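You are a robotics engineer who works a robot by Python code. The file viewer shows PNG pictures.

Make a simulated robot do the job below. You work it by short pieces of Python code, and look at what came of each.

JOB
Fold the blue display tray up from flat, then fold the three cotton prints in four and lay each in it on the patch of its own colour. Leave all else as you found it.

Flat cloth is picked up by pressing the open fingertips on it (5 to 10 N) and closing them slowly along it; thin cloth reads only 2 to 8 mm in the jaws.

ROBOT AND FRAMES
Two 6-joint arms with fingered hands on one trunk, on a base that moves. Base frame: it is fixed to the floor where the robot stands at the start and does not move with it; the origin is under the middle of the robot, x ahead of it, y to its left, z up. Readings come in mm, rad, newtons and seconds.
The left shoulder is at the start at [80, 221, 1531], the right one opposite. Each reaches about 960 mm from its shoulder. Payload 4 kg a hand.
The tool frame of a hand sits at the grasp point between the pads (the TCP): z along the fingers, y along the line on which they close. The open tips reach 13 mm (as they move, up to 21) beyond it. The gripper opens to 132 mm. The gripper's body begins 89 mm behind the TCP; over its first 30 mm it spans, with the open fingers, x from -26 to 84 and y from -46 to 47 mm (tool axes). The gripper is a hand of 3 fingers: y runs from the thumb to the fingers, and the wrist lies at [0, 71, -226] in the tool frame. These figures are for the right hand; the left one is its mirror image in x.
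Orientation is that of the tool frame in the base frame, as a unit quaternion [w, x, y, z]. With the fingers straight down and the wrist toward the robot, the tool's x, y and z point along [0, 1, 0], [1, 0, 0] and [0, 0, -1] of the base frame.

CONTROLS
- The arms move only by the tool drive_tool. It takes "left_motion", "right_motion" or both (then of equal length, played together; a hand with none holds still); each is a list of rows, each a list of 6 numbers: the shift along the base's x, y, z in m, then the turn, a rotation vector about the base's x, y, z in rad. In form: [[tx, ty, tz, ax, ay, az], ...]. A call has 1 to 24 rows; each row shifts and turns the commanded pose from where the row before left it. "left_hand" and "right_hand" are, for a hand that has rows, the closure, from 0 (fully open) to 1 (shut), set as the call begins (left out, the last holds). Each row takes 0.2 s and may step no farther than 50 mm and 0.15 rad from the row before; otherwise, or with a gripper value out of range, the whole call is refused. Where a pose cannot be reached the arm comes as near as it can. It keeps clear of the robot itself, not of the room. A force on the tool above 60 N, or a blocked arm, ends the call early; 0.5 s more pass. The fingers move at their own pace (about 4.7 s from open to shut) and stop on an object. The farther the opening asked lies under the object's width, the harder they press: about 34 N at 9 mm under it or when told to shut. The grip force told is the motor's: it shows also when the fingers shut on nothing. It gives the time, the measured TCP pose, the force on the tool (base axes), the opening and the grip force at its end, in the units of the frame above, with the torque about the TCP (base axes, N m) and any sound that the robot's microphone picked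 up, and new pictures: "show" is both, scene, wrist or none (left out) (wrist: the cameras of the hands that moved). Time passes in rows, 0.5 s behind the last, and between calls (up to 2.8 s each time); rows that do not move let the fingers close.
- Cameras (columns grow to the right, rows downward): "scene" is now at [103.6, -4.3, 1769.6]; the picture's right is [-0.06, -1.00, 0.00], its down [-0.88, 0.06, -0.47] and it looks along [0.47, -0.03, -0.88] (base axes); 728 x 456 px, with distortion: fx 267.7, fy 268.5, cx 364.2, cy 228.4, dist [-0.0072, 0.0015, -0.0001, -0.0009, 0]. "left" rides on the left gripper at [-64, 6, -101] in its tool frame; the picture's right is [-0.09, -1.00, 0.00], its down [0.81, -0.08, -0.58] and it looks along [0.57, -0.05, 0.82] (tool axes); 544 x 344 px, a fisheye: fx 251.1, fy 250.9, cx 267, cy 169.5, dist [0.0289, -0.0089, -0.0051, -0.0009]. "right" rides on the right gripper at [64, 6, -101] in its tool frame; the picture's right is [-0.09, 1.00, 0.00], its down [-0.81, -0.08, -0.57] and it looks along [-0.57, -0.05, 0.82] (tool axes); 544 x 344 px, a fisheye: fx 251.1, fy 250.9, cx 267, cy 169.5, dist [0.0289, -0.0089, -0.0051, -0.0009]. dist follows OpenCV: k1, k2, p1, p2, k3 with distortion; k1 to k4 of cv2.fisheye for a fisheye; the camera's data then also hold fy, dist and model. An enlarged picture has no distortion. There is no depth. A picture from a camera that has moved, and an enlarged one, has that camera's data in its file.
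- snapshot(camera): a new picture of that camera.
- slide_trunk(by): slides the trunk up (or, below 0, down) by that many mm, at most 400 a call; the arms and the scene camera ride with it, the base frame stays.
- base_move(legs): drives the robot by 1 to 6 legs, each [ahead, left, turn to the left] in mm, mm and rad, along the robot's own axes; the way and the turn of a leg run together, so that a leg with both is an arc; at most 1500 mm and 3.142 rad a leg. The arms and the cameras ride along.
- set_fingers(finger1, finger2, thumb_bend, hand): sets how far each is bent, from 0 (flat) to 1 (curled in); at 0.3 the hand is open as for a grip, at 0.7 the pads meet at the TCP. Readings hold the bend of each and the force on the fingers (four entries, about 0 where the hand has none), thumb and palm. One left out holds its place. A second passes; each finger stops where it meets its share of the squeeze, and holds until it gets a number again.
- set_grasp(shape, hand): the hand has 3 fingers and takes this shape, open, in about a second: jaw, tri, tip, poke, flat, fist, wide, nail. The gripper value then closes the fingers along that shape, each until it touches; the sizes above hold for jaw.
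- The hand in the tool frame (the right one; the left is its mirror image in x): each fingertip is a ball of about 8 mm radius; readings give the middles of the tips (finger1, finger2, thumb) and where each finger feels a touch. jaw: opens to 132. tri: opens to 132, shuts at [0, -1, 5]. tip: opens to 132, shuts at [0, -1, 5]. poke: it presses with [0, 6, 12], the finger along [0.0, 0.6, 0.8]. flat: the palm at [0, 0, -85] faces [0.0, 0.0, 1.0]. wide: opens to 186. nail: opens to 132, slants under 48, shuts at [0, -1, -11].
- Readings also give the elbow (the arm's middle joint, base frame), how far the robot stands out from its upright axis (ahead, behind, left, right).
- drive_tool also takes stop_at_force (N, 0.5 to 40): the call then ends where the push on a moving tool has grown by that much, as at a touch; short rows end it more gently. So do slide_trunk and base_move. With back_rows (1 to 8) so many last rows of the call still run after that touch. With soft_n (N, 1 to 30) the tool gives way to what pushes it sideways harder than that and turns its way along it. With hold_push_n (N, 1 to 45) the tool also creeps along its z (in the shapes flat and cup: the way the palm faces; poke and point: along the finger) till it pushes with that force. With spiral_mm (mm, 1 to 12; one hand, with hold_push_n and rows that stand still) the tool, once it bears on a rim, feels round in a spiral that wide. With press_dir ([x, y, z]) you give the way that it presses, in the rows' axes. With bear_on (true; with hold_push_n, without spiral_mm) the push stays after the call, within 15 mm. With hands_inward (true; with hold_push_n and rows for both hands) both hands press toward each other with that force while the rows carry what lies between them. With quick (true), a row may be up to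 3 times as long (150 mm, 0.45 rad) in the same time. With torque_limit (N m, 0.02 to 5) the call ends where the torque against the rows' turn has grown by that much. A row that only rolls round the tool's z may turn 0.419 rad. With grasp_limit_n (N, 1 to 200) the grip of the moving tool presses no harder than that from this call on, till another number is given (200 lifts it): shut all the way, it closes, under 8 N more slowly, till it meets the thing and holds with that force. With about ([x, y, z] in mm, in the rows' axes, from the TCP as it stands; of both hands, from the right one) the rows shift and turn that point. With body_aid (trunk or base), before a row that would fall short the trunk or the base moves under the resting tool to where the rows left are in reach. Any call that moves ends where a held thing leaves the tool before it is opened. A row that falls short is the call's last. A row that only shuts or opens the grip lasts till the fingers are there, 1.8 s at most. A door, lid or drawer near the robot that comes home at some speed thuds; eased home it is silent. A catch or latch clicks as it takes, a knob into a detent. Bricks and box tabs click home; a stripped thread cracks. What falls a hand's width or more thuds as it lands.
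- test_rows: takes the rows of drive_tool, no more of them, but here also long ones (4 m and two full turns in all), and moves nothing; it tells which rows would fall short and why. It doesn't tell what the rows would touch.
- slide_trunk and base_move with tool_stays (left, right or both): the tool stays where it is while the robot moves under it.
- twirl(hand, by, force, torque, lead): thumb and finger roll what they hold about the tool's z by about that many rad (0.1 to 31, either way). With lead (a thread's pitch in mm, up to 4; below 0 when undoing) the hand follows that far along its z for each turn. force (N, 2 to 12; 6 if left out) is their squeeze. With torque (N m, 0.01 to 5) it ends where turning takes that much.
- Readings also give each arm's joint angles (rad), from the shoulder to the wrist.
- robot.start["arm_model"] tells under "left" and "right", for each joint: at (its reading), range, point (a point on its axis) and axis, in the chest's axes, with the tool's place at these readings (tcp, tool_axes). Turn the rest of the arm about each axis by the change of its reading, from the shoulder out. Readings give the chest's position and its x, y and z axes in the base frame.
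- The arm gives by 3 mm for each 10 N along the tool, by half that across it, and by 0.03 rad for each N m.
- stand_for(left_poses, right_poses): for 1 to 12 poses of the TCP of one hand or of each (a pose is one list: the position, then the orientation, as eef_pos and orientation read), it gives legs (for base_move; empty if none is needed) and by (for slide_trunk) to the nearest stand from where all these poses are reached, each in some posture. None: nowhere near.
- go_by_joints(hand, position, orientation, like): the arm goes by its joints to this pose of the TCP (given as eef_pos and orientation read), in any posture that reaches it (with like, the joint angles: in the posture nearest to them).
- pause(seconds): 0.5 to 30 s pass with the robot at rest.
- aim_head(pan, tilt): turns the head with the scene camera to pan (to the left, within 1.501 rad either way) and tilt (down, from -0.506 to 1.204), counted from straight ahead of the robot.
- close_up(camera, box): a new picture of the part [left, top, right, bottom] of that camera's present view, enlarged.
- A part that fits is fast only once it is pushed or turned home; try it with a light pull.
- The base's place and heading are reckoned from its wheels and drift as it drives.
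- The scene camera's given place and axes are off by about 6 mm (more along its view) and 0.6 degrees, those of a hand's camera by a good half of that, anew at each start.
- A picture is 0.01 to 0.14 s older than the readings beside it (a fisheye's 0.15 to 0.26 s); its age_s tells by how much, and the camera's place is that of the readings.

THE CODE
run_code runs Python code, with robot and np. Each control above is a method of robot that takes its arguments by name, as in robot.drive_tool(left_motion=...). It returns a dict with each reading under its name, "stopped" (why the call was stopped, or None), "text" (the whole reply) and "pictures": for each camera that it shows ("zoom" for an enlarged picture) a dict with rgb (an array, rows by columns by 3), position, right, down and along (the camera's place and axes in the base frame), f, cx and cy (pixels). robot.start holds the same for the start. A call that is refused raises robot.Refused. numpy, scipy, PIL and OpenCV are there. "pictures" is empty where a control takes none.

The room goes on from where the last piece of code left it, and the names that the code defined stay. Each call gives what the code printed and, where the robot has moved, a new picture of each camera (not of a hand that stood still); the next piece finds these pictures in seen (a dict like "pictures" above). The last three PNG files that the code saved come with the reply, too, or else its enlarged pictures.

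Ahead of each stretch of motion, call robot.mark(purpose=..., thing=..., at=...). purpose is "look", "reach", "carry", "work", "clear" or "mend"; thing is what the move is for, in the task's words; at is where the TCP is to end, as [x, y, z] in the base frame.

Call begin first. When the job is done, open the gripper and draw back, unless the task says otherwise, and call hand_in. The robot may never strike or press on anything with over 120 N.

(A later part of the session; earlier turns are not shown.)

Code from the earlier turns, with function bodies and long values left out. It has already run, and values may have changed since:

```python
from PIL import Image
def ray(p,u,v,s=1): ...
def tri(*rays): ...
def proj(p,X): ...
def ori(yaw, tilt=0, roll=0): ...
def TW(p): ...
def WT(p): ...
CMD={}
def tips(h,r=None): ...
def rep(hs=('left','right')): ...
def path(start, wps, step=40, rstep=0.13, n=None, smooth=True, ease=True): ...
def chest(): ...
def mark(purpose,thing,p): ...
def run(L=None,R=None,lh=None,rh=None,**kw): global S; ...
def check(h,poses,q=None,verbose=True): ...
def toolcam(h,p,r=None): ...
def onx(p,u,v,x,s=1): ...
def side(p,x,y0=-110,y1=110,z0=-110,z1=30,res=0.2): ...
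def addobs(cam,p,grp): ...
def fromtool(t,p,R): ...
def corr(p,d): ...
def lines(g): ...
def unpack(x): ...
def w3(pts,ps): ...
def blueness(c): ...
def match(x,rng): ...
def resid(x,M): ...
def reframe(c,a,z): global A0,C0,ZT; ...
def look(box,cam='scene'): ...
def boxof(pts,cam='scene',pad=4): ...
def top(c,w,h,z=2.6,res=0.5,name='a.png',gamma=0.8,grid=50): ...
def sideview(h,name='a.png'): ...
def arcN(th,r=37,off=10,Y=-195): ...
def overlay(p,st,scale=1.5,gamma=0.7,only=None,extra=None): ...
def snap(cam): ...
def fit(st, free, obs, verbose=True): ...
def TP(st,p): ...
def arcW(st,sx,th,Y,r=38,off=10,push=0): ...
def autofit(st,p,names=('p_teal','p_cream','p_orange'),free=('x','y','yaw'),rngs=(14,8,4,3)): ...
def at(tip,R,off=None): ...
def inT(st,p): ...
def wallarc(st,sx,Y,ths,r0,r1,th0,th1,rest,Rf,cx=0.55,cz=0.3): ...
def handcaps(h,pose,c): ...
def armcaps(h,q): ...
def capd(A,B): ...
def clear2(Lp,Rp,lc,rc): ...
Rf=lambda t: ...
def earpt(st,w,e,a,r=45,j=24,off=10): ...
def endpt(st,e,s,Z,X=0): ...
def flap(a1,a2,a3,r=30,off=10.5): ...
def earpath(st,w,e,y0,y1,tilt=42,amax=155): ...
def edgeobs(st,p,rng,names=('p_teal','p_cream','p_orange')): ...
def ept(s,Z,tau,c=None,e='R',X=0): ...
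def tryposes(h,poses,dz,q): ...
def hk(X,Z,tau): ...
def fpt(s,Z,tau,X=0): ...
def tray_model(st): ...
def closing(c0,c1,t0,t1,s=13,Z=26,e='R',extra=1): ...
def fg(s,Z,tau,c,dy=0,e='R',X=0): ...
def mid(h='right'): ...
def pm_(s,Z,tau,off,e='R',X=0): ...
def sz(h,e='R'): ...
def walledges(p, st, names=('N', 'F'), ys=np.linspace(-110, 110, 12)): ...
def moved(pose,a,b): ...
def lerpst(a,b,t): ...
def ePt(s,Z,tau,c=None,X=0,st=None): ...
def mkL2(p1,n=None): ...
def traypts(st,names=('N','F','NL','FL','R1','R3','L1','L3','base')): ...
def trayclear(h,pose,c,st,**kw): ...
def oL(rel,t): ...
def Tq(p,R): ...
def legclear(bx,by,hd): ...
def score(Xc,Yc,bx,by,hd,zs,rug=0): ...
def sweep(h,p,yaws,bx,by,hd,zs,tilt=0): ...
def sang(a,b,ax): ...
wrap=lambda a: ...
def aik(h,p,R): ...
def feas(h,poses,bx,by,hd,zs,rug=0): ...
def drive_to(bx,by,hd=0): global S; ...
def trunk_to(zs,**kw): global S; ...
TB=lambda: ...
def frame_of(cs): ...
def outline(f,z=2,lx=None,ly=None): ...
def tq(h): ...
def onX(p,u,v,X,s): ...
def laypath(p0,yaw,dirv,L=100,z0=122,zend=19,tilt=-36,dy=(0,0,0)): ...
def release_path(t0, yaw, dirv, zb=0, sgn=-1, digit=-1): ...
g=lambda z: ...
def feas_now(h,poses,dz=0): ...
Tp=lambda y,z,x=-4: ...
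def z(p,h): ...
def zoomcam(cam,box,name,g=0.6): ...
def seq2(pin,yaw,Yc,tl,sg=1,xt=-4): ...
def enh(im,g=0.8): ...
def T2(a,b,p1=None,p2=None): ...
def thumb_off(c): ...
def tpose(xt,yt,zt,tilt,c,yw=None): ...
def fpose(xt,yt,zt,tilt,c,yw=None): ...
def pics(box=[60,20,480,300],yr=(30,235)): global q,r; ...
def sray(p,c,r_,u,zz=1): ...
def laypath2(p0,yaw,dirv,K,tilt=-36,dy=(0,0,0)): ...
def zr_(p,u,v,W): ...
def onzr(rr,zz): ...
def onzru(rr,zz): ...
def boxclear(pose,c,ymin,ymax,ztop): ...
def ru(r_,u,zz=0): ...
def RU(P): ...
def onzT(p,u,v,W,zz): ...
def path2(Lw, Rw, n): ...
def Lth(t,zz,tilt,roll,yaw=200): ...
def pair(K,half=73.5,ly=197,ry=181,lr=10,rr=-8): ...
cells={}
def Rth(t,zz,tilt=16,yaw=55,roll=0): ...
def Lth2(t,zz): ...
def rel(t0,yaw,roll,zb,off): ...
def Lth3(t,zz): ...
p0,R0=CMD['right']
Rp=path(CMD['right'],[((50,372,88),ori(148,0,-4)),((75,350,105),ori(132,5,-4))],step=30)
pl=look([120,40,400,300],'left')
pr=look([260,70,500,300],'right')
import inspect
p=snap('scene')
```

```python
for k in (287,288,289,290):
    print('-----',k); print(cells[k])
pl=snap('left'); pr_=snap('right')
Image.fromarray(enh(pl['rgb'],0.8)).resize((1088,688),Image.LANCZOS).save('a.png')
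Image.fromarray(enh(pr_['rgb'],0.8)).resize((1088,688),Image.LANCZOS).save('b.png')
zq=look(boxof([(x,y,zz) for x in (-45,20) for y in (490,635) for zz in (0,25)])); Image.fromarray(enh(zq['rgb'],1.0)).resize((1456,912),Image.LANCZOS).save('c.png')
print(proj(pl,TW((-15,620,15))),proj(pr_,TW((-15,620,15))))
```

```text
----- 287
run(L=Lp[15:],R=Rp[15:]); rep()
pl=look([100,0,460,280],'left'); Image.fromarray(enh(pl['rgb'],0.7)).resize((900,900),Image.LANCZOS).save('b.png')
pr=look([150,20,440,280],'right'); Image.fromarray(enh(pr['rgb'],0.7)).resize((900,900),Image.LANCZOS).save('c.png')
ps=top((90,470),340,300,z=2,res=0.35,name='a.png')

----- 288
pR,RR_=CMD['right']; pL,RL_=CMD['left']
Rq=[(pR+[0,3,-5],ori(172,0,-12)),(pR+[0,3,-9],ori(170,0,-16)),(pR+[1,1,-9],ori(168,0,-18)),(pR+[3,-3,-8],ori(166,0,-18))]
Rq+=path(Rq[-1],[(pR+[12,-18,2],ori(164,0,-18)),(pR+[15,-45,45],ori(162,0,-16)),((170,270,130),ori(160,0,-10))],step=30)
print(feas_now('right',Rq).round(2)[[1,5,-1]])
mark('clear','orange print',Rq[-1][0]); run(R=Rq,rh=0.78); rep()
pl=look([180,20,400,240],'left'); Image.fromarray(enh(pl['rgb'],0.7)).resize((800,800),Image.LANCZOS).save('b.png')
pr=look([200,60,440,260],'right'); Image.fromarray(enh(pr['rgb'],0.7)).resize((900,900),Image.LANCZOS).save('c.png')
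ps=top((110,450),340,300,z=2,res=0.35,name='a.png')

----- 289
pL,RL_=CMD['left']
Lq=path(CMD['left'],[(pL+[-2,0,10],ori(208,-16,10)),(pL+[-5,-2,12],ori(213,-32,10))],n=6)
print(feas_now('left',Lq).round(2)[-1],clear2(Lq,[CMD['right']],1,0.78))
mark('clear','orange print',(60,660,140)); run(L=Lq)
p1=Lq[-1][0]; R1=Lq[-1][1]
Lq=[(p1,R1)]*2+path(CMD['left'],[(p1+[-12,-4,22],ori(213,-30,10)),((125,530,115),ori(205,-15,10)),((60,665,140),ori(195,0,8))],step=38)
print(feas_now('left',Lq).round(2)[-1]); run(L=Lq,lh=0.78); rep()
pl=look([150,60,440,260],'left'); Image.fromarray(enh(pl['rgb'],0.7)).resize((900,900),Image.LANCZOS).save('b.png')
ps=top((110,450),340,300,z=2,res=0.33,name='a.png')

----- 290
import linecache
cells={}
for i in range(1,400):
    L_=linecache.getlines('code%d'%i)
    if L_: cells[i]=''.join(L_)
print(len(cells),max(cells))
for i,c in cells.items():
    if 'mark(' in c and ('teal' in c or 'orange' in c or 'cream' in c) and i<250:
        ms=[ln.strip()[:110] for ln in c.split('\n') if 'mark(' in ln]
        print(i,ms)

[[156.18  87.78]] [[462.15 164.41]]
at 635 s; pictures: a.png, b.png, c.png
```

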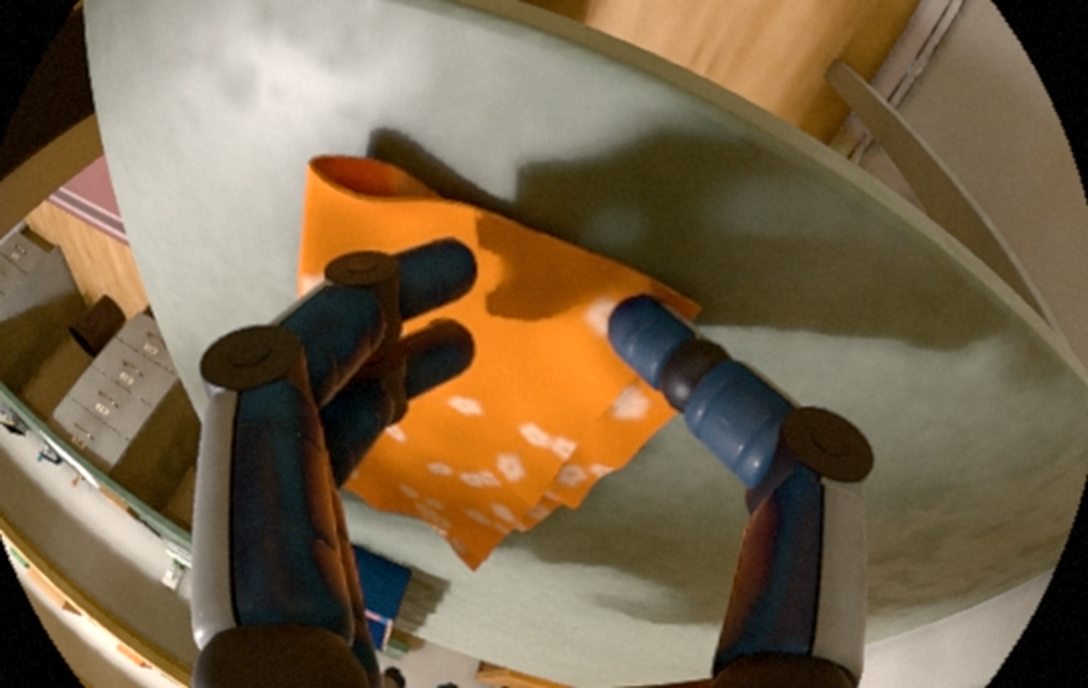

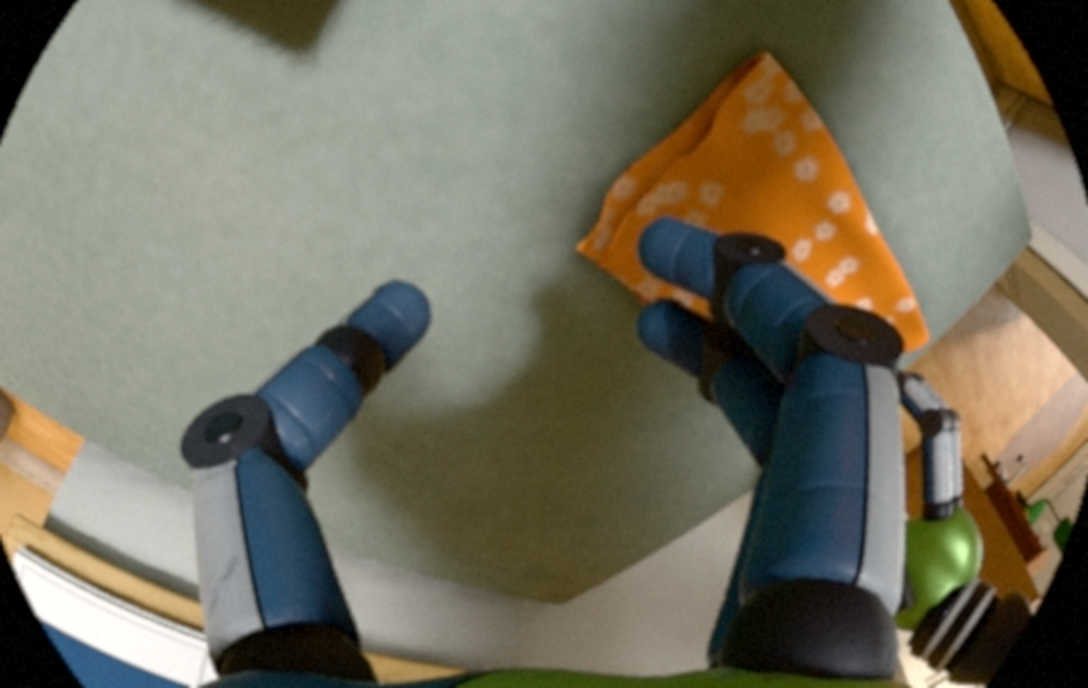

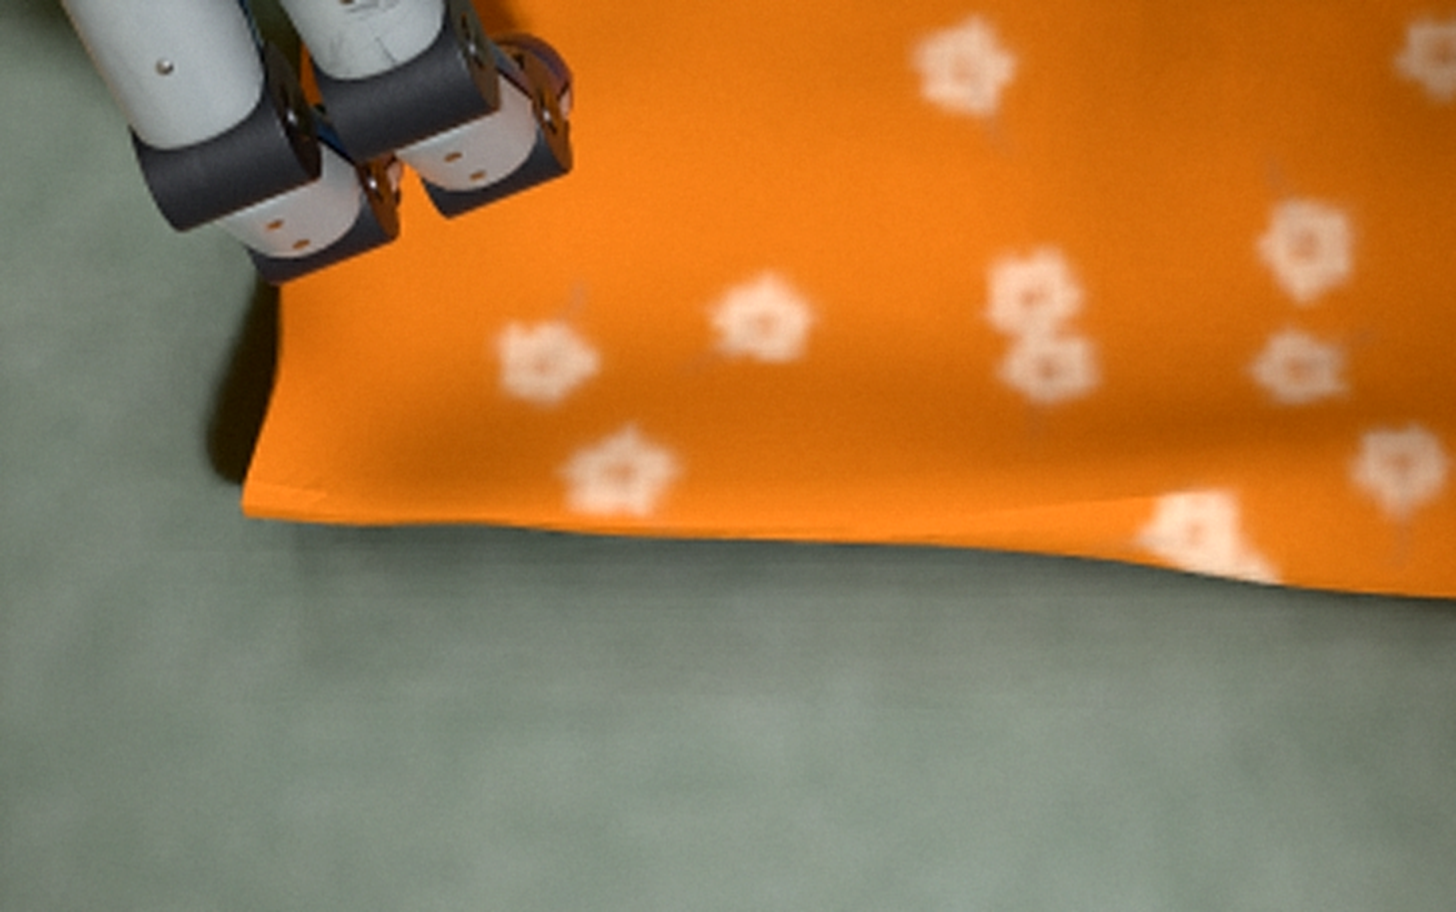

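```python
zl=look([130,55,260,155],'left'); Image.fromarray(enh(zl['rgb'],0.8)).resize((1170,900),Image.LANCZOS).save('a.png')
zr=look([340,15,480,190],'right'); Image.fromarray(enh(zr['rgb'],0.9)).resize((800,1000),Image.LANCZOS).save('b.png')
zq=look(boxof([(x,y,zz) for x in (-45,20) for y in (385,635) for zz in (0,25)])); 
im=zq['rgb'].astype(float); g=im[...,0]*0.5+im[...,1]; lo,hi=np.percentile(g[(im[...,0]>im[...,2]*2)],[1,90]); Image.fromarray(np.clip((g-lo)/(hi-lo)*255,0,255).astype(np.uint8)).resize((1456,912),Image.LANCZOS).save('c.png')
print(zl['rgb'].shape,zr['rgb'].shape,zq['rgb'].shape)
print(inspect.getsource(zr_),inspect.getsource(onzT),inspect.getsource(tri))
```

```text
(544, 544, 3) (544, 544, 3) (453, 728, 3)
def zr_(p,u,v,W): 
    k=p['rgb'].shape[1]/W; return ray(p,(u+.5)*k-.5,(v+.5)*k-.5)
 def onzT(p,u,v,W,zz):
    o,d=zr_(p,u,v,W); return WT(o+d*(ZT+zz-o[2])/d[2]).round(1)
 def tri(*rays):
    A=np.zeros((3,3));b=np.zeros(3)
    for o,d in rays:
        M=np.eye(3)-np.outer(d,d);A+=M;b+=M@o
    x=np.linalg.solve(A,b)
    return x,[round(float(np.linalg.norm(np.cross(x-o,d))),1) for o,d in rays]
at 635 s; pictures: a.png, b.png, c.png
```

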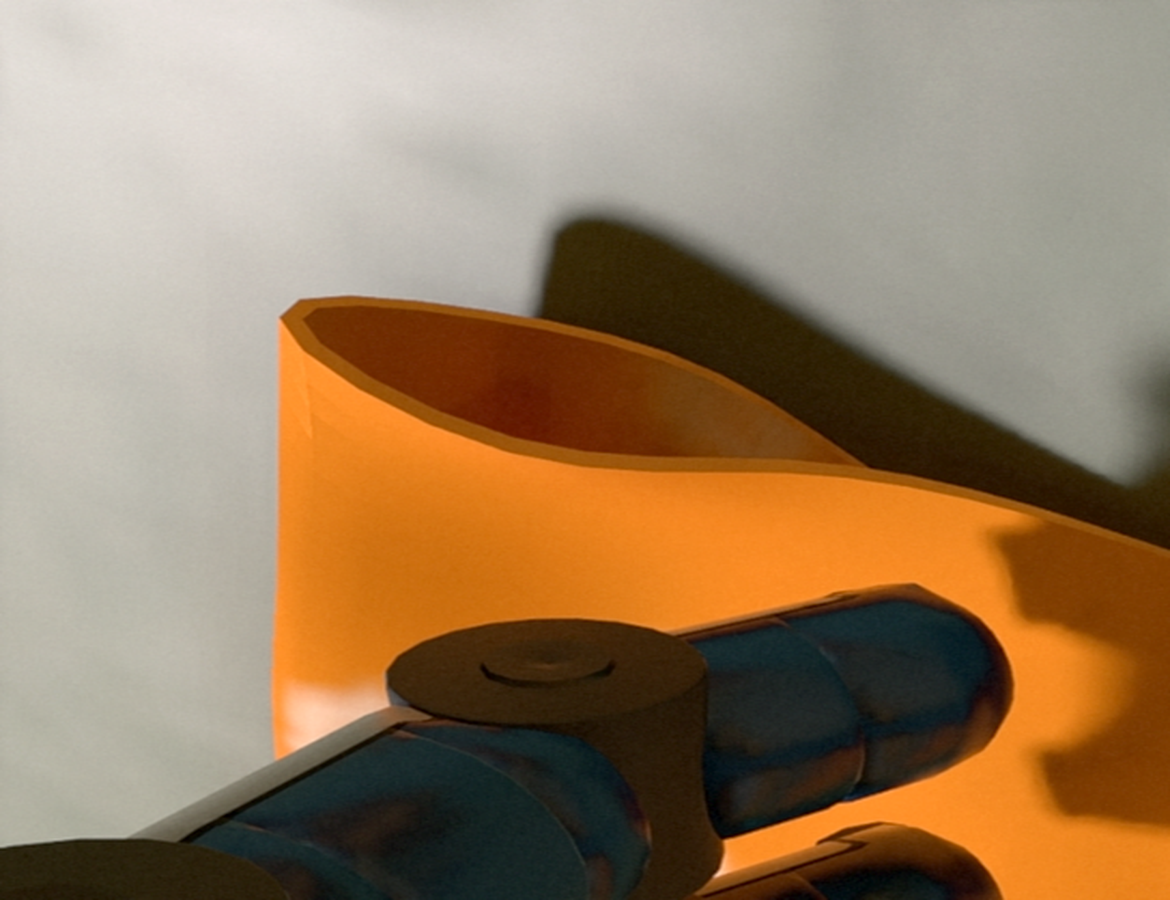

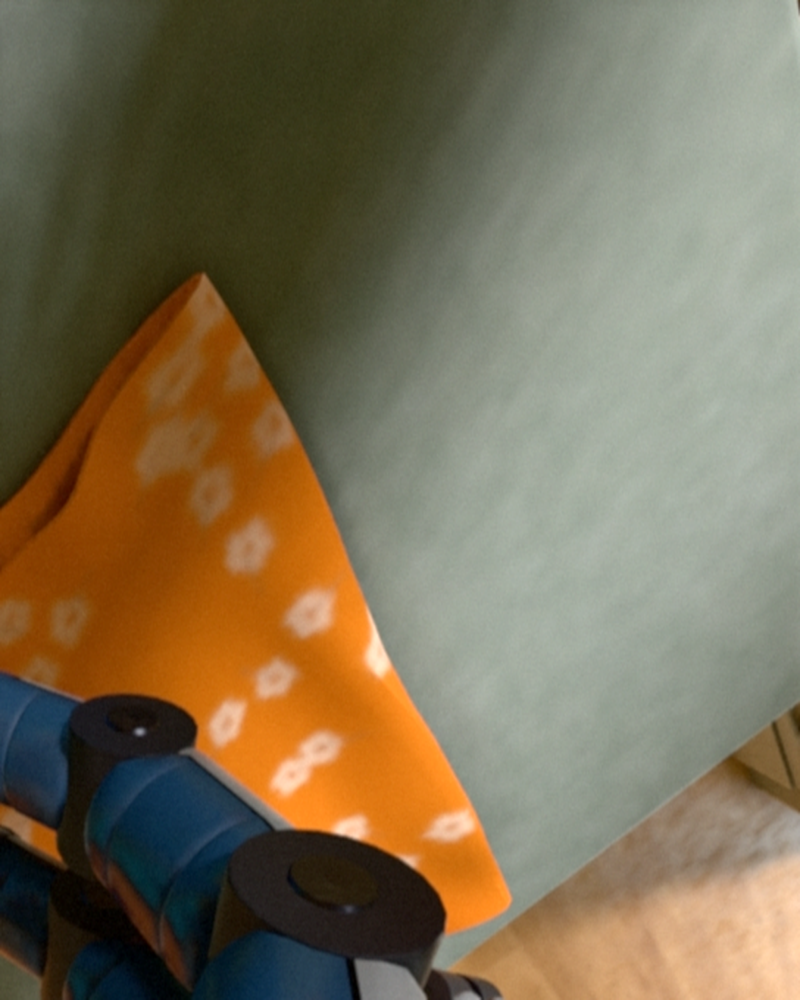

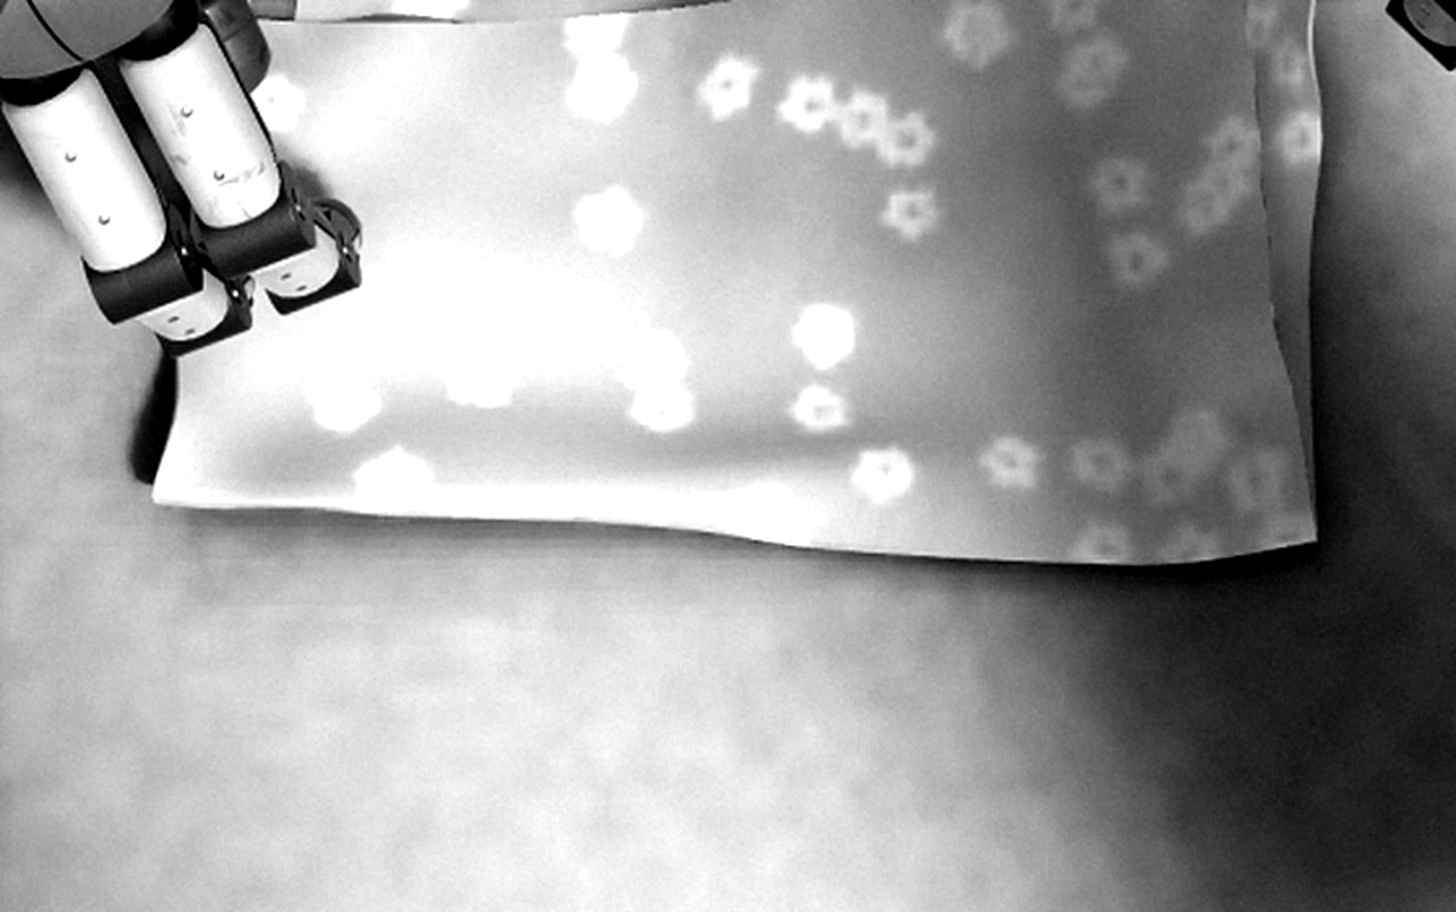

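```python
def rr_(p,u,v,W,H): 
    h_,w_=p['rgb'].shape[:2]; return ray(p,(u+.5)*w_/W-.5,(v+.5)*h_/H-.5)
L_=lambda u,v: rr_(zl,u,v,1170,900); R_=lambda u,v: rr_(zr,u,v,800,1000); Q_=lambda u,v: rr_(zq,u,v,1456,912)
for nm,rs in [('left tip',(L_(285,315),Q_(155,497),R_(511,897))),('flower nearleft',(Q_(393,472),R_(450,826))),('flower on ridge',(Q_(775,512),R_(380,650))),('flower r28',(Q_(884,475),R_(311,612))),('flower r52',(Q_(1010,463),R_(248,547))),('flower r70',(Q_(1102,464),R_(210,495))),('edge flower',(Q_(1100,545),R_(272,425))),('right tip',(Q_(1316,541),R_(203,273))),('f',(Q_(820,408),R_(275,678))),('f',(Q_(824,335),R_(227,720))),('f',(Q_(662,408),R_(320,748))),('f',(Q_(657,360),R_(291,775)))]:
    x,e=tri(*rs); print(nm,WT(x).round(1),e)
def onY(r,Y):
    o,d=r; a=WT(o); b=WT(o+d*100)-a; return (a+b*(Y-a[1])/b[1]).round(1)
def onZ(r,Z):
    o,d=r; a=WT(o); b=WT(o+d*100)-a; return (a+b*(Z-a[2])/b[2]).round(1)
for uv in [(350,300),(450,308),(560,325),(660,355),(760,400),(865,465)]: print('bottom',uv,[onZ(L_(*uv),zz).tolist() for zz in (1,8,16,24)])
print(WT(zl['position']), tips('left').round(1))
```

```text
left tip [-14.7 624.8  17.9] [1.1, 1.6, 1.3]
flower nearleft [-12.2 577.1  18.1] [0.5, 0.5]
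flower on ridge [-22.5 503.2  16.6] [1.5, 1.5]
flower r28 [-15.2 481.4  11.6] [1.0, 1.0]
flower r52 [-12.7 456.1   6.3] [0.7, 0.7]
flower r70 [-13.  438.    4.3] [1.0, 1.0]
edge flower [-30.2 439.1   5.2] [0.2, 0.2]
right tip [-32.7 397.4  10.3] [0.6, 0.6]
f [ -0.  493.1   6.9] [0.4, 0.4]
f [ 15.4 491.7   5.9] [0.6, 0.6]
f [  1.5 524.5   7.8] [0.6, 0.6]
f [ 11.7 525.2   6.8] [0.6, 0.6]
bottom (350, 300) [[-21.0, 616.7, 1.0], [-16.4, 621.9, 8.0], [-11.1, 627.9, 16.0], [-5.9, 633.8, 24.0]]
bottom (450, 308) [[-13.7, 619.1, 1.0], [-9.6, 624.2, 8.0], [-4.9, 630.0, 16.0], [-0.2, 635.7, 24.0]]
bottom (560, 325) [[-5.9, 621.0, 1.0], [-2.3, 625.9, 8.0], [1.8, 631.5, 16.0], [5.9, 637.2, 24.0]]
bottom (660, 355) [[1.1, 621.3, 1.0], [4.3, 626.2, 8.0], [7.8, 631.8, 16.0], [11.4, 637.4, 24.0]]
bottom (760, 400) [[8.4, 620.2, 1.0], [11.0, 625.1, 8.0], [14.1, 630.8, 16.0], [17.1, 636.5, 24.0]]
bottom (865, 465) [[16.4, 617.2, 1.0], [18.5, 622.4, 8.0], [20.9, 628.3, 16.0], [23.4, 634.2, 24.0]]
[ 48.48 695.45 106.67] [[ 27.8 613.6  21.2]
 [ 33.4 591.4  25.6]
 [ 78.  612.8  11.7]]
at 635 s; pictures: none, as the robot has not moved
```

```python
Rr=ori(180,-18,4); fo=np.array([0,74.5-66*.75,4.6])
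pose=lambda x,zz,y=572: at((x,y-(x+18)*0.08,zz),Rr,fo)
pL,RL_=CMD['left']
Lq=path(CMD['left'],[(pL+[-4,-1,14],ori(193,10,11)),((25,588,52),ori(185,-8,6)),pose(-17,40),pose(-17.5,31)],step=22,rstep=0.11)
print(len(Lq),feas_now('left',Lq).round(2)[[0,-1]],clear2(Lq,[CMD['right']],.75,.6))
mark('reach','orange print',Lq[-1][0]); run(L=Lq); rep(('left',)); print(tips('left').round(1))
zl=look([150,40,400,260],'left'); Image.fromarray(enh(zl['rgb'],0.8)).resize((950,950),Image.LANCZOS).save('b.png')
ps=top((45,508),320,200,z=3,res=0.33,name='a.png')
```

```text
7 [[ -0.22  -0.02   1.37  -0.08  -0.83  -2.6  603.91]
 [ -0.61  -0.29   1.54  -1.02  -0.56  -1.79 567.76]] (131.6, 'wrist/wrist')
t 637.5 stopped: None
  left p [  4.3 572.4  44.1] cmd-p [ 0.6  0.4 -1. ] drot [0.003, -0.005, -0.001] F [-0.8 -0.6  1.4] open 33.8 grip 0.1 ff [0.0, 0.1, 0.0, 0.1, 0.1, 0.0] q [-0.62 -0.3   1.56 -1.02 -0.57 -1.79]
[[-17.1 583.1  31.3]
 [-17.1 559.9  32.7]
 [ 30.1 573.   47.9]]
at 637 s; pictures: scene, left, b.png, a.png
```

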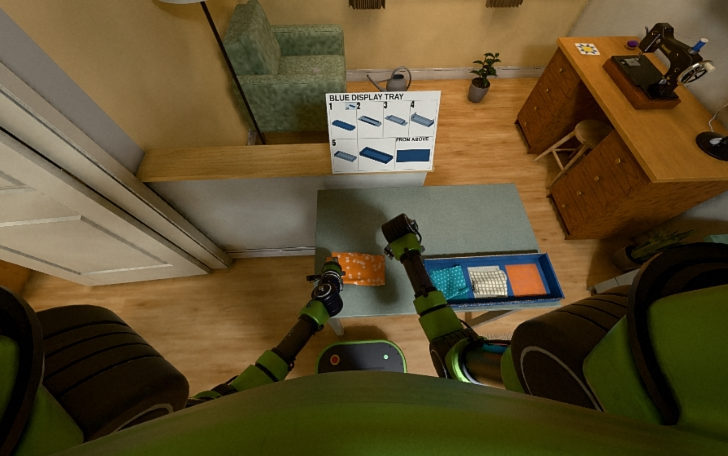

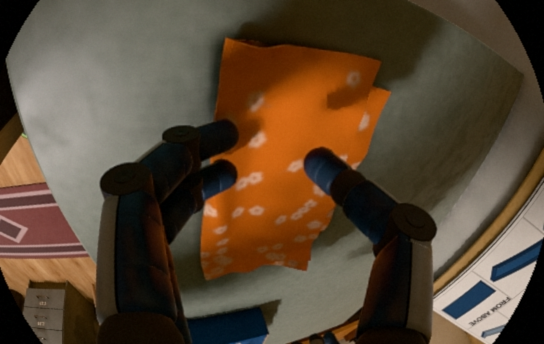

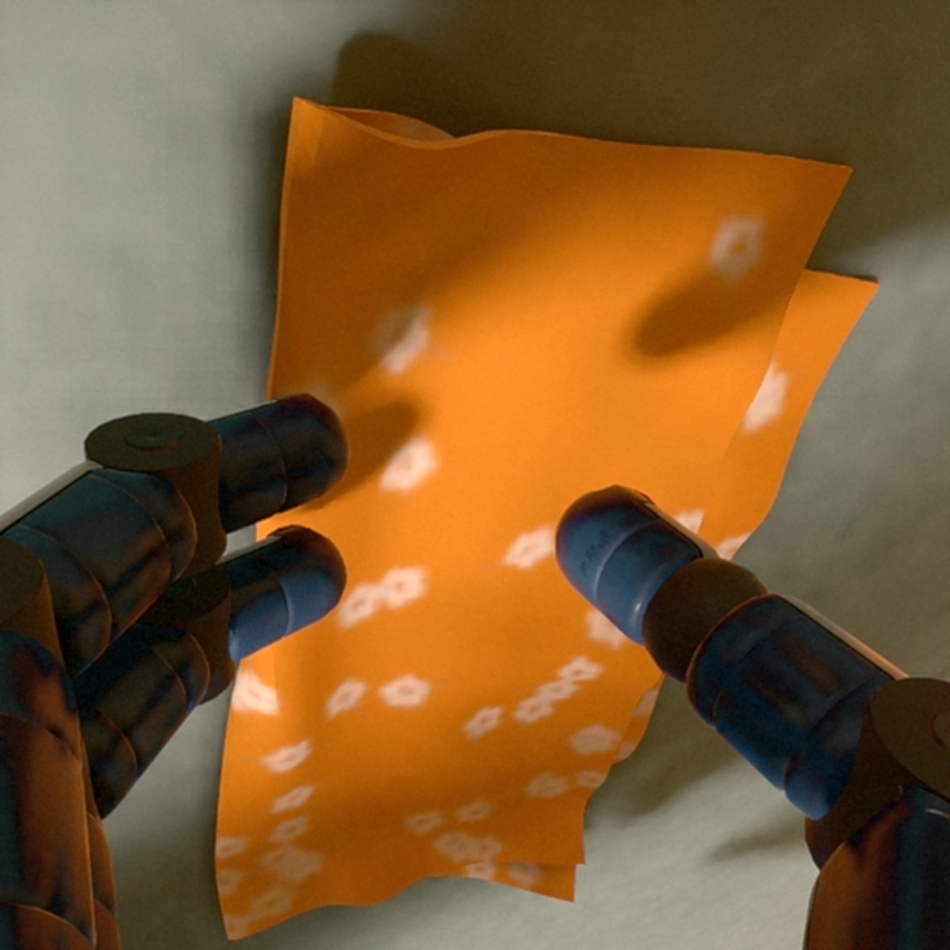

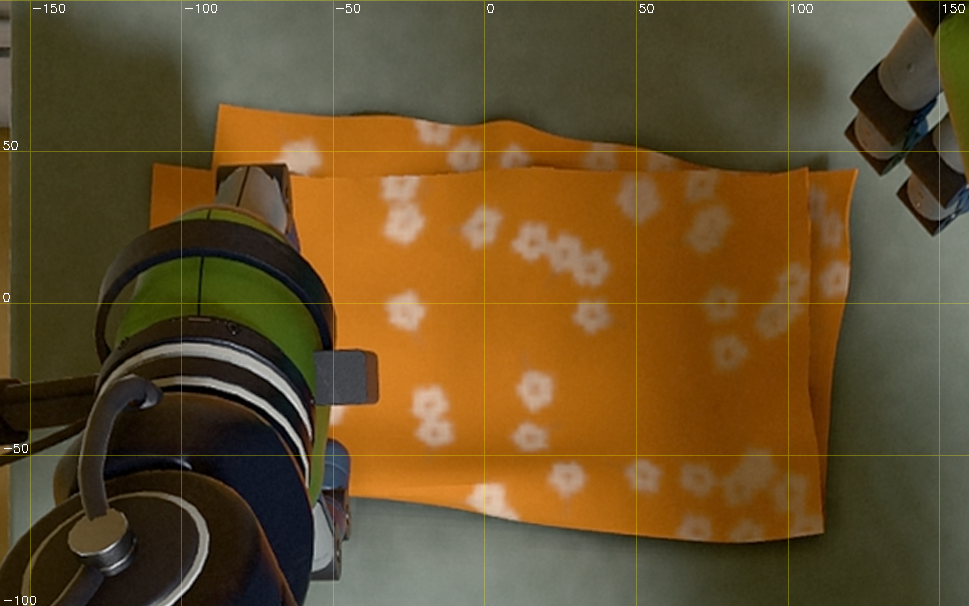

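```python
Lq=[pose(x,zz) for x,zz in [(-17.5,27),(-16.5,24),(-13.5,22.5),(-9.5,21.5),(-5,20.5)]]
mark('work','orange print',pose(7,12)[0]); run(L=Lq,stop_at_force=10); rep(('left',)); print(tips('left').round(1))
zl=look([150,20,420,270],'left'); Image.fromarray(enh(zl['rgb'],0.8)).resize((950,950),Image.LANCZOS).save('b.png')
ps=top((45,508),320,200,z=3,res=0.33,name='a.png')
```

```text
t 639.0 stopped: None
  left p [ 16.7 571.9  33.5] cmd-p [ 0.6 -0.1 -0.9] drot [0.002, -0.004, -0.001] F [-0.9 -1.   0.8] open 33.8 grip 0.2 ff [0.1, 0.0, 0.0, 0.0, 0.0, 0.0] q [-0.59 -0.26  1.49 -1.04 -0.54 -1.77]
[[ -4.6 582.7  20.7]
 [ -4.6 559.5  22.1]
 [ 42.6 572.6  37.4]]
at 639 s; pictures: scene, left, b.png, a.png
```

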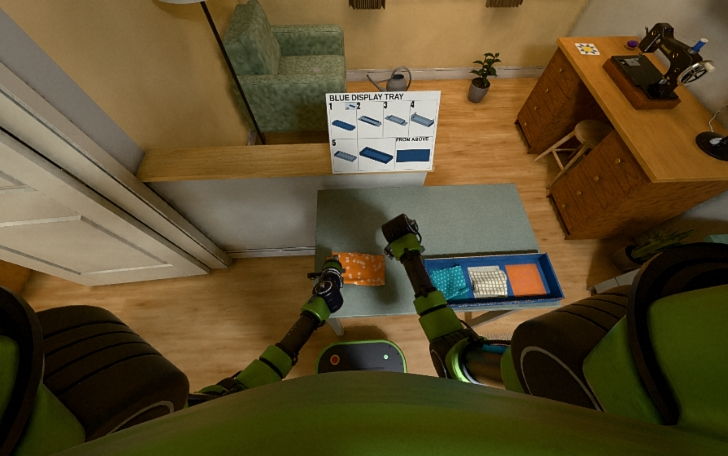

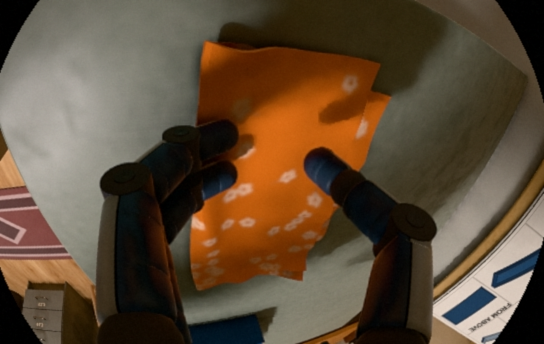

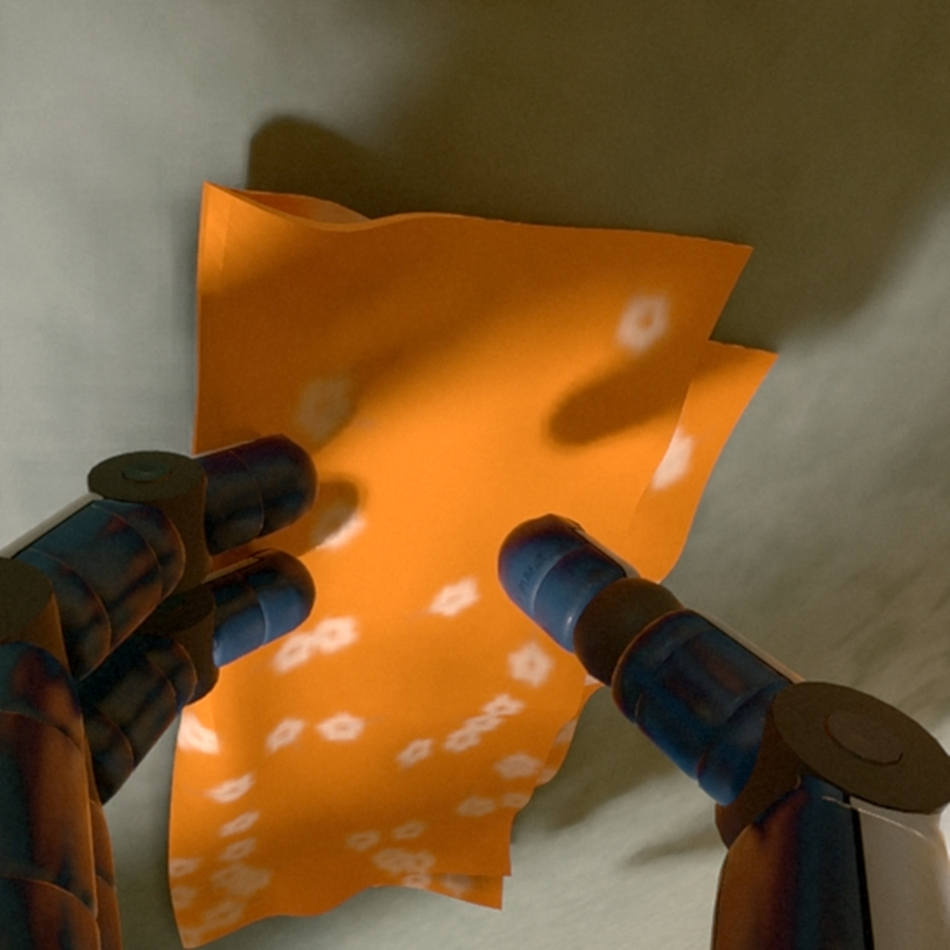

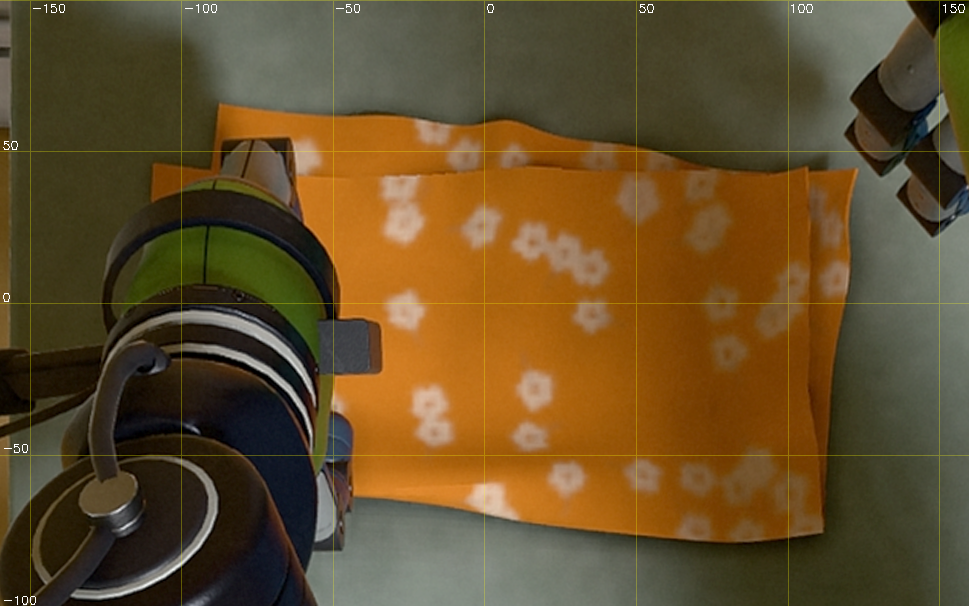

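```python
L2=lambda u,v: rr_(zl,u,v,950,950)
for nm,rs in [('left tip',(L2(206,183),Q_(155,497))),('flower on ridge',(L2(195,730),Q_(775,512))),('flower r28',(L2(231,790),Q_(884,475))),('flower r52',(L2(238,824),Q_(1010,463))),('f',(L2(286,733),Q_(820,408))),('f',(L2(341,727),Q_(824,335))),('f',(L2(294,652),Q_(662,408))),('f',(L2(335,634),Q_(657,360))),('f',(L2(323,408),Q_(342,405))),('right tip',(L2(185,947),Q_(1316,541)))]:
    x,e=tri(*rs); print(nm,WT(x).round(1),e)
# silhouette of the fold: intersect left-camera rays with the scene camera's silhouette sheet
sil=[(155,499),(220,506),(320,508),(420,516),(520,519),(620,523),(720,535),(800,546),(900,553)]
for uv in [(203,250),(199,330),(195,420),(182,720),(174,790)]:
    best=min(((tri(L2(*uv),Q_(u,np.interp(u,*np.array(sil).T)))) for u in range(155,900,5)),key=lambda t:t[1][0]); print(uv,WT(best[0]).round(1),best[1])
print(WT(zl['position']))
z2=look([165,90,260,200],'left'); Image.fromarray(enh(z2['rgb'],0.6)).resize((950,950),Image.LANCZOS).save('b.png')
z3=look([420,90,480,190],'right'); Image.fromarray(enh(z3['rgb'],0.8)).resize((950,950),Image.LANCZOS).save('c.png')
```

```text
left tip [-12.5 624.4   9. ] [0.0, 0.0]
flower on ridge [-20.6 502.7   5.7] [0.0, 0.0]
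flower r28 [-14.1 480.7   9.4] [1.3, 1.3]
flower r52 [-11.8 455.6   4.4] [0.9, 0.9]
f [  1.8 492.8   3.3] [1.0, 1.0]
f [ 17.  491.5   3.4] [1.2, 1.2]
f [  3.  524.3   4.3] [0.9, 0.9]
f [ 13.9 525.2   0.9] [0.9, 0.9]
f [  6.5 588.    4.8] [0.8, 0.8]
right tip [-31.5 396.6   9.2] [1.3, 1.3]
(203, 250) [-12.9 614.2   3.7] [0.1, 0.1]
(199, 330) [-14.3 602.2   4.9] [0.1, 0.1]
(195, 420) [-15.7 585.6   3.8] [0.0, 0.0]
(182, 720) [-23.5 483.1 -14.6] [0.0, 0.0]
(174, 790) [-28.5 479.1   5. ] [1.2, 1.2]
[-22.78 644.82 122.2 ]
at 639 s; pictures: b.png, c.png
```

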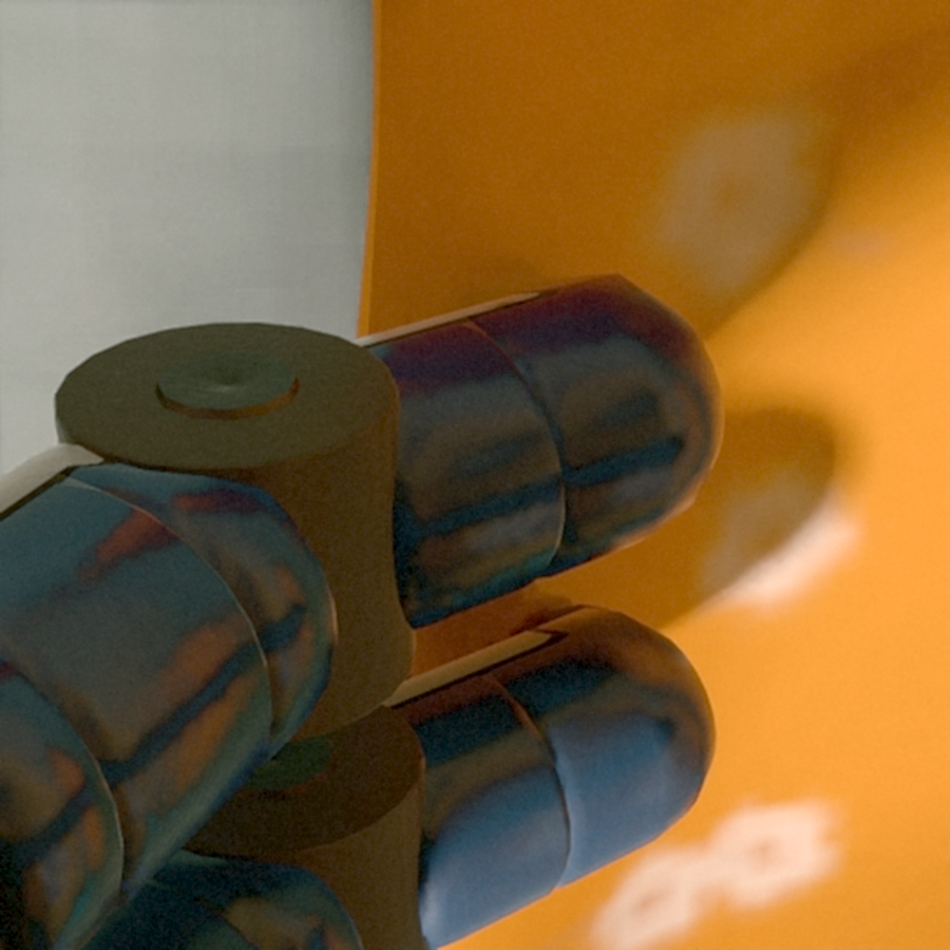

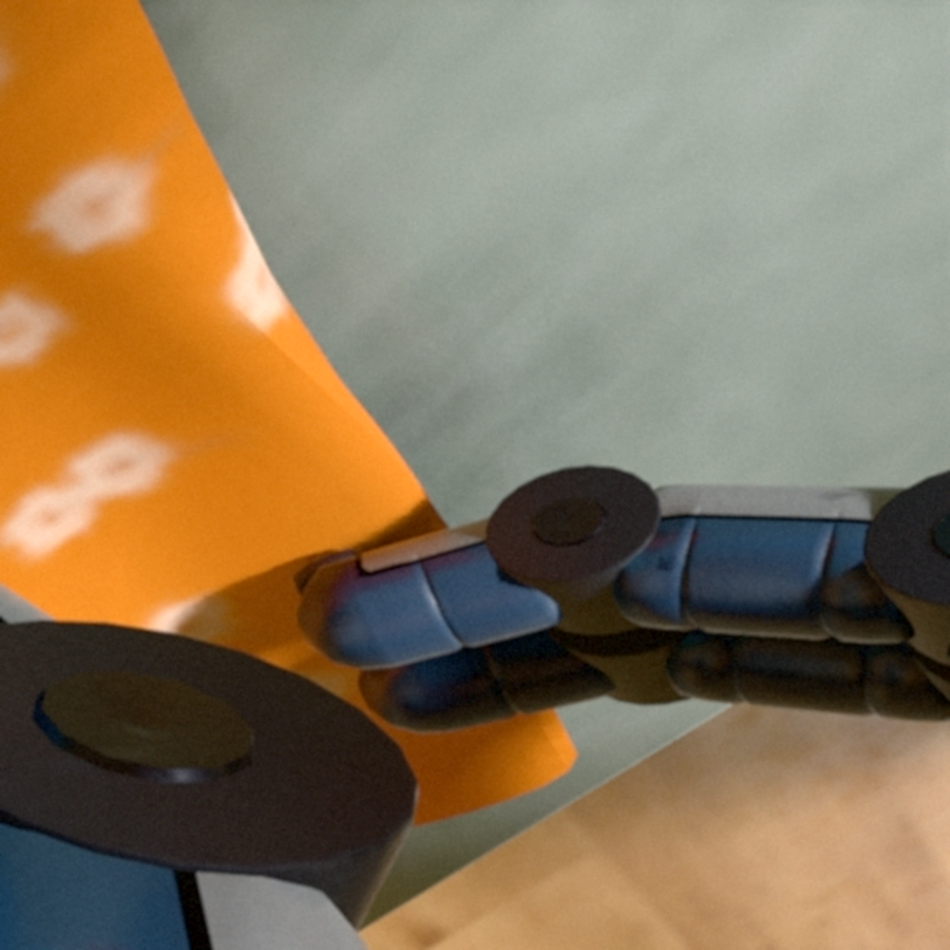

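```python
R3=lambda u,v: rr_(z3,u,v,950,950)
for nm,rs in [('left tip',(L2(206,183),R3(576,755),Q_(155,497))),('left tip LR',(L2(206,183),R3(576,755))),('flower on ridge',(L2(198,735),R3(248,280))),('flower r28',(L2(231,790),R3(95,205))),('f',(L2(294,652),R3(118,467))),('f',(L2(335,634),R3(48,520)))]:
    x,e=tri(*rs); print(nm,WT(x).round(1),e)
sil=[(155,499),(220,506),(320,508),(420,516),(520,519),(620,523),(720,535),(800,546),(900,553),(1000,559),(1100,563)]
for uv in [(200,110),(235,200),(285,297),(345,380),(390,450),(432,505),(553,712)]:
    best=min(((tri(R3(*uv),Q_(u,np.interp(u,*np.array(sil).T)))) for u in range(155,1100,3)),key=lambda t:t[1][0]); print(uv,WT(best[0]).round(1),best[1])
k=z3['rgb'].shape[1]/950
print([ (proj(z3,TW(t_))/k).round() for t_ in tips('left')[:2]])
k=z2['rgb'].shape[1]/950
print([ (proj(z2,TW(t_))/k).round() for t_ in tips('left')[:2]])
```

```text
left tip [-14.2 624.9  18.6] [1.5, 0.9, 2.1]
left tip LR [-13.7 626.1  18.9] [0.3, 0.3]
flower on ridge [-20.6 508.2  12. ] [0.4, 0.4]
flower r28 [-13.6 482.5  11.2] [0.5, 0.5]
f [  2.7 526.5   6.8] [0.6, 0.6]
f [ 13.  528.7   4.7] [0.6, 0.6]
(200, 110) [-29.2 486.9   6. ] [0.0, 0.0]
(235, 200) [-26.6 503.3   5. ] [0.1, 0.1]
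(285, 297) [-24.  520.3   7.1] [0.0, 0.0]
(345, 380) [-22.6 535.4  10.9] [0.0, 0.0]
(390, 450) [-21.5 551.2  11.8] [0.0, 0.0]
(432, 505) [-20.9 564.   13.3] [0.0, 0.0]
(553, 712) [-15.9 618.2  15.8] [0.0, 0.0]
[array([[410., 676.]]), array([[349., 606.]])]
[array([[591., 405.]]), array([[591., 725.]])]
at 639 s; pictures: none, as the robot has not moved
```

```python
for k in (215,216,217): print('-----',k); print(cells[k])
P2=(np.array([33,506,30.]),ori(85,0))
Rp=path(CMD['right'],[((55,430,95),ori(108,3,-2)),((35,500,55),ori(87,0,0)),P2],step=35,rstep=0.11)
for park in [((10,700,130),ori(185,-5,8)),((0,730,140),ori(185,-5,10)),((-10,750,150),ori(185,-5,12))]:
    Lp=path(CMD['left'],[(CMD['left'][0]+[0,6,25],ori(180,-16,4)),park],n=len(Rp))
    print(len(Rp),clear2(Lp,Rp,.75,.7),clear2(Lp[-1:],[(P2[0]+[0,0,160],P2[1])],.75,1),feas_now('left',Lp).round(2)[-1])
print(feas_now('right',Rp).round(2)[[0,-1]],feas_now('right',[(P2[0]+[0,0,zz],P2[1]) for zz in (60,120,170)]).round(2))
```

```text
----- 215
a0,b0=CMD['left'],CMD['right']; N=6
piv=b0[0].copy(); pl=[]
for i in range(1,N+1):
    Rr=Rz(np.radians(-7.0*i/N)); v=a0[0]-piv
    pl.append((piv+Rr@v*np.array([1,1,1])-ax*2*i/N,Rr@a0[1]))
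print(RU([p_ for p_,_ in pl])[-1], qs('left',pl)[-1].round(2))
mark('mend','orange print',pl[-1][0])
run(pl,[b0]*N,hold_push_n=3); rep()
print(RU(tips('left')),RU(tips('right')))
p=top((200,495),360,280,z=4,res=0.4,name='a.png')
zl=robot.close_up(camera='left',box=[110,30,450,330])['pictures']['zoom']; Image.fromarray(enh(zl['rgb'],0.7)).resize((900,900),Image.LANCZOS).save('b.png')
----- 216
a0,b0=CMD['left'],CMD['right']
WL=[(a0[0]+[0,0,14],a0[1]),(a0[0]+[-12,35,55],ori(186,2)),(np.array([125,730,120.]),ori(200))]
WR=[(b0[0]+[0,0,14],b0[1]),(b0[0]+[-14,-6,48],ori(152,2)),(np.array([140,362,80.]),ori(125,3))]
pl=path(a0,WL,30,0.14); pr=path(b0,WR,30,0.14); n=max(len(pl),len(pr))
pl=path(a0,WL,30,0.14,n=n); pr=path(b0,WR,30,0.14,n=n)
print(n,clear2(pl,pr,.7,.7),qs('left',pl)[:,5].min(),np.abs(np.array(torows(b0,pr))).max(0).round(3))
mark('reach','orange print',ru(25,8,15))
run(pl[:2],pr[:2]); run(pl[2:],pr[2:],None,0.70); rep()
p=top((200,475),360,280,z=4,res=0.4,name='a.png')
----- 217
SF=dict(x=205.,y=470.,yaw=-16.0)
y2=90+SF['yaw']; pin=TP(SF,(-5,-3.5,0))
W=[(z(pin+[-18,-35,0],60),ori(y2+18,3)),(z(pin,46),ori(y2,1))]
pr=path(CMD['right'],W,35,0.145)
print(len(pr)); print(feas_now('right',pr).round(2)[-3:]); print(feas_now('right',[(z(pin,13),ori(y2,1))],dz=-24).round(2))
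mark('reach','orange print',z(pin,15))
run(None,pr)
S=robot.slide_trunk(by=float(25-meas('right')[0][2])); sync(); rep(('right',)); print(WT(S['chest position']))
print(inT(SF,tips('right')).round(1))
9 (47.1, 'neck/wrist') (69.7, 'wrist/wrist') [ -0.01  -0.35   1.92   0.04  -0.78  -3.   473.1 ]
9 (68.0, 'wrist/wrist') (100.9, 'wrist/wrist') [  0.14  -0.38   1.97   0.23  -0.82   3.07 461.32]
9 (82.4, 'wrist/wrist') (126.7, 'wrist/wrist') [  0.27  -0.39   2.     0.36  -0.88   2.92 451.51]
[[ -0.29  -0.01   1.58  -0.56  -1.3   -1.86 558.88]
 [ -0.67   0.35   0.87  -0.49  -1.72  -0.76 682.87]] [[ -0.67   0.27   1.16  -0.52  -1.91  -0.87 640.91]
 [ -0.67   0.25   1.38  -0.56  -2.08  -0.98 602.02]
 [ -0.67   0.25   1.52  -0.61  -2.2   -1.07 572.4 ]]
at 639 s; pictures: none, as the robot has not moved
```

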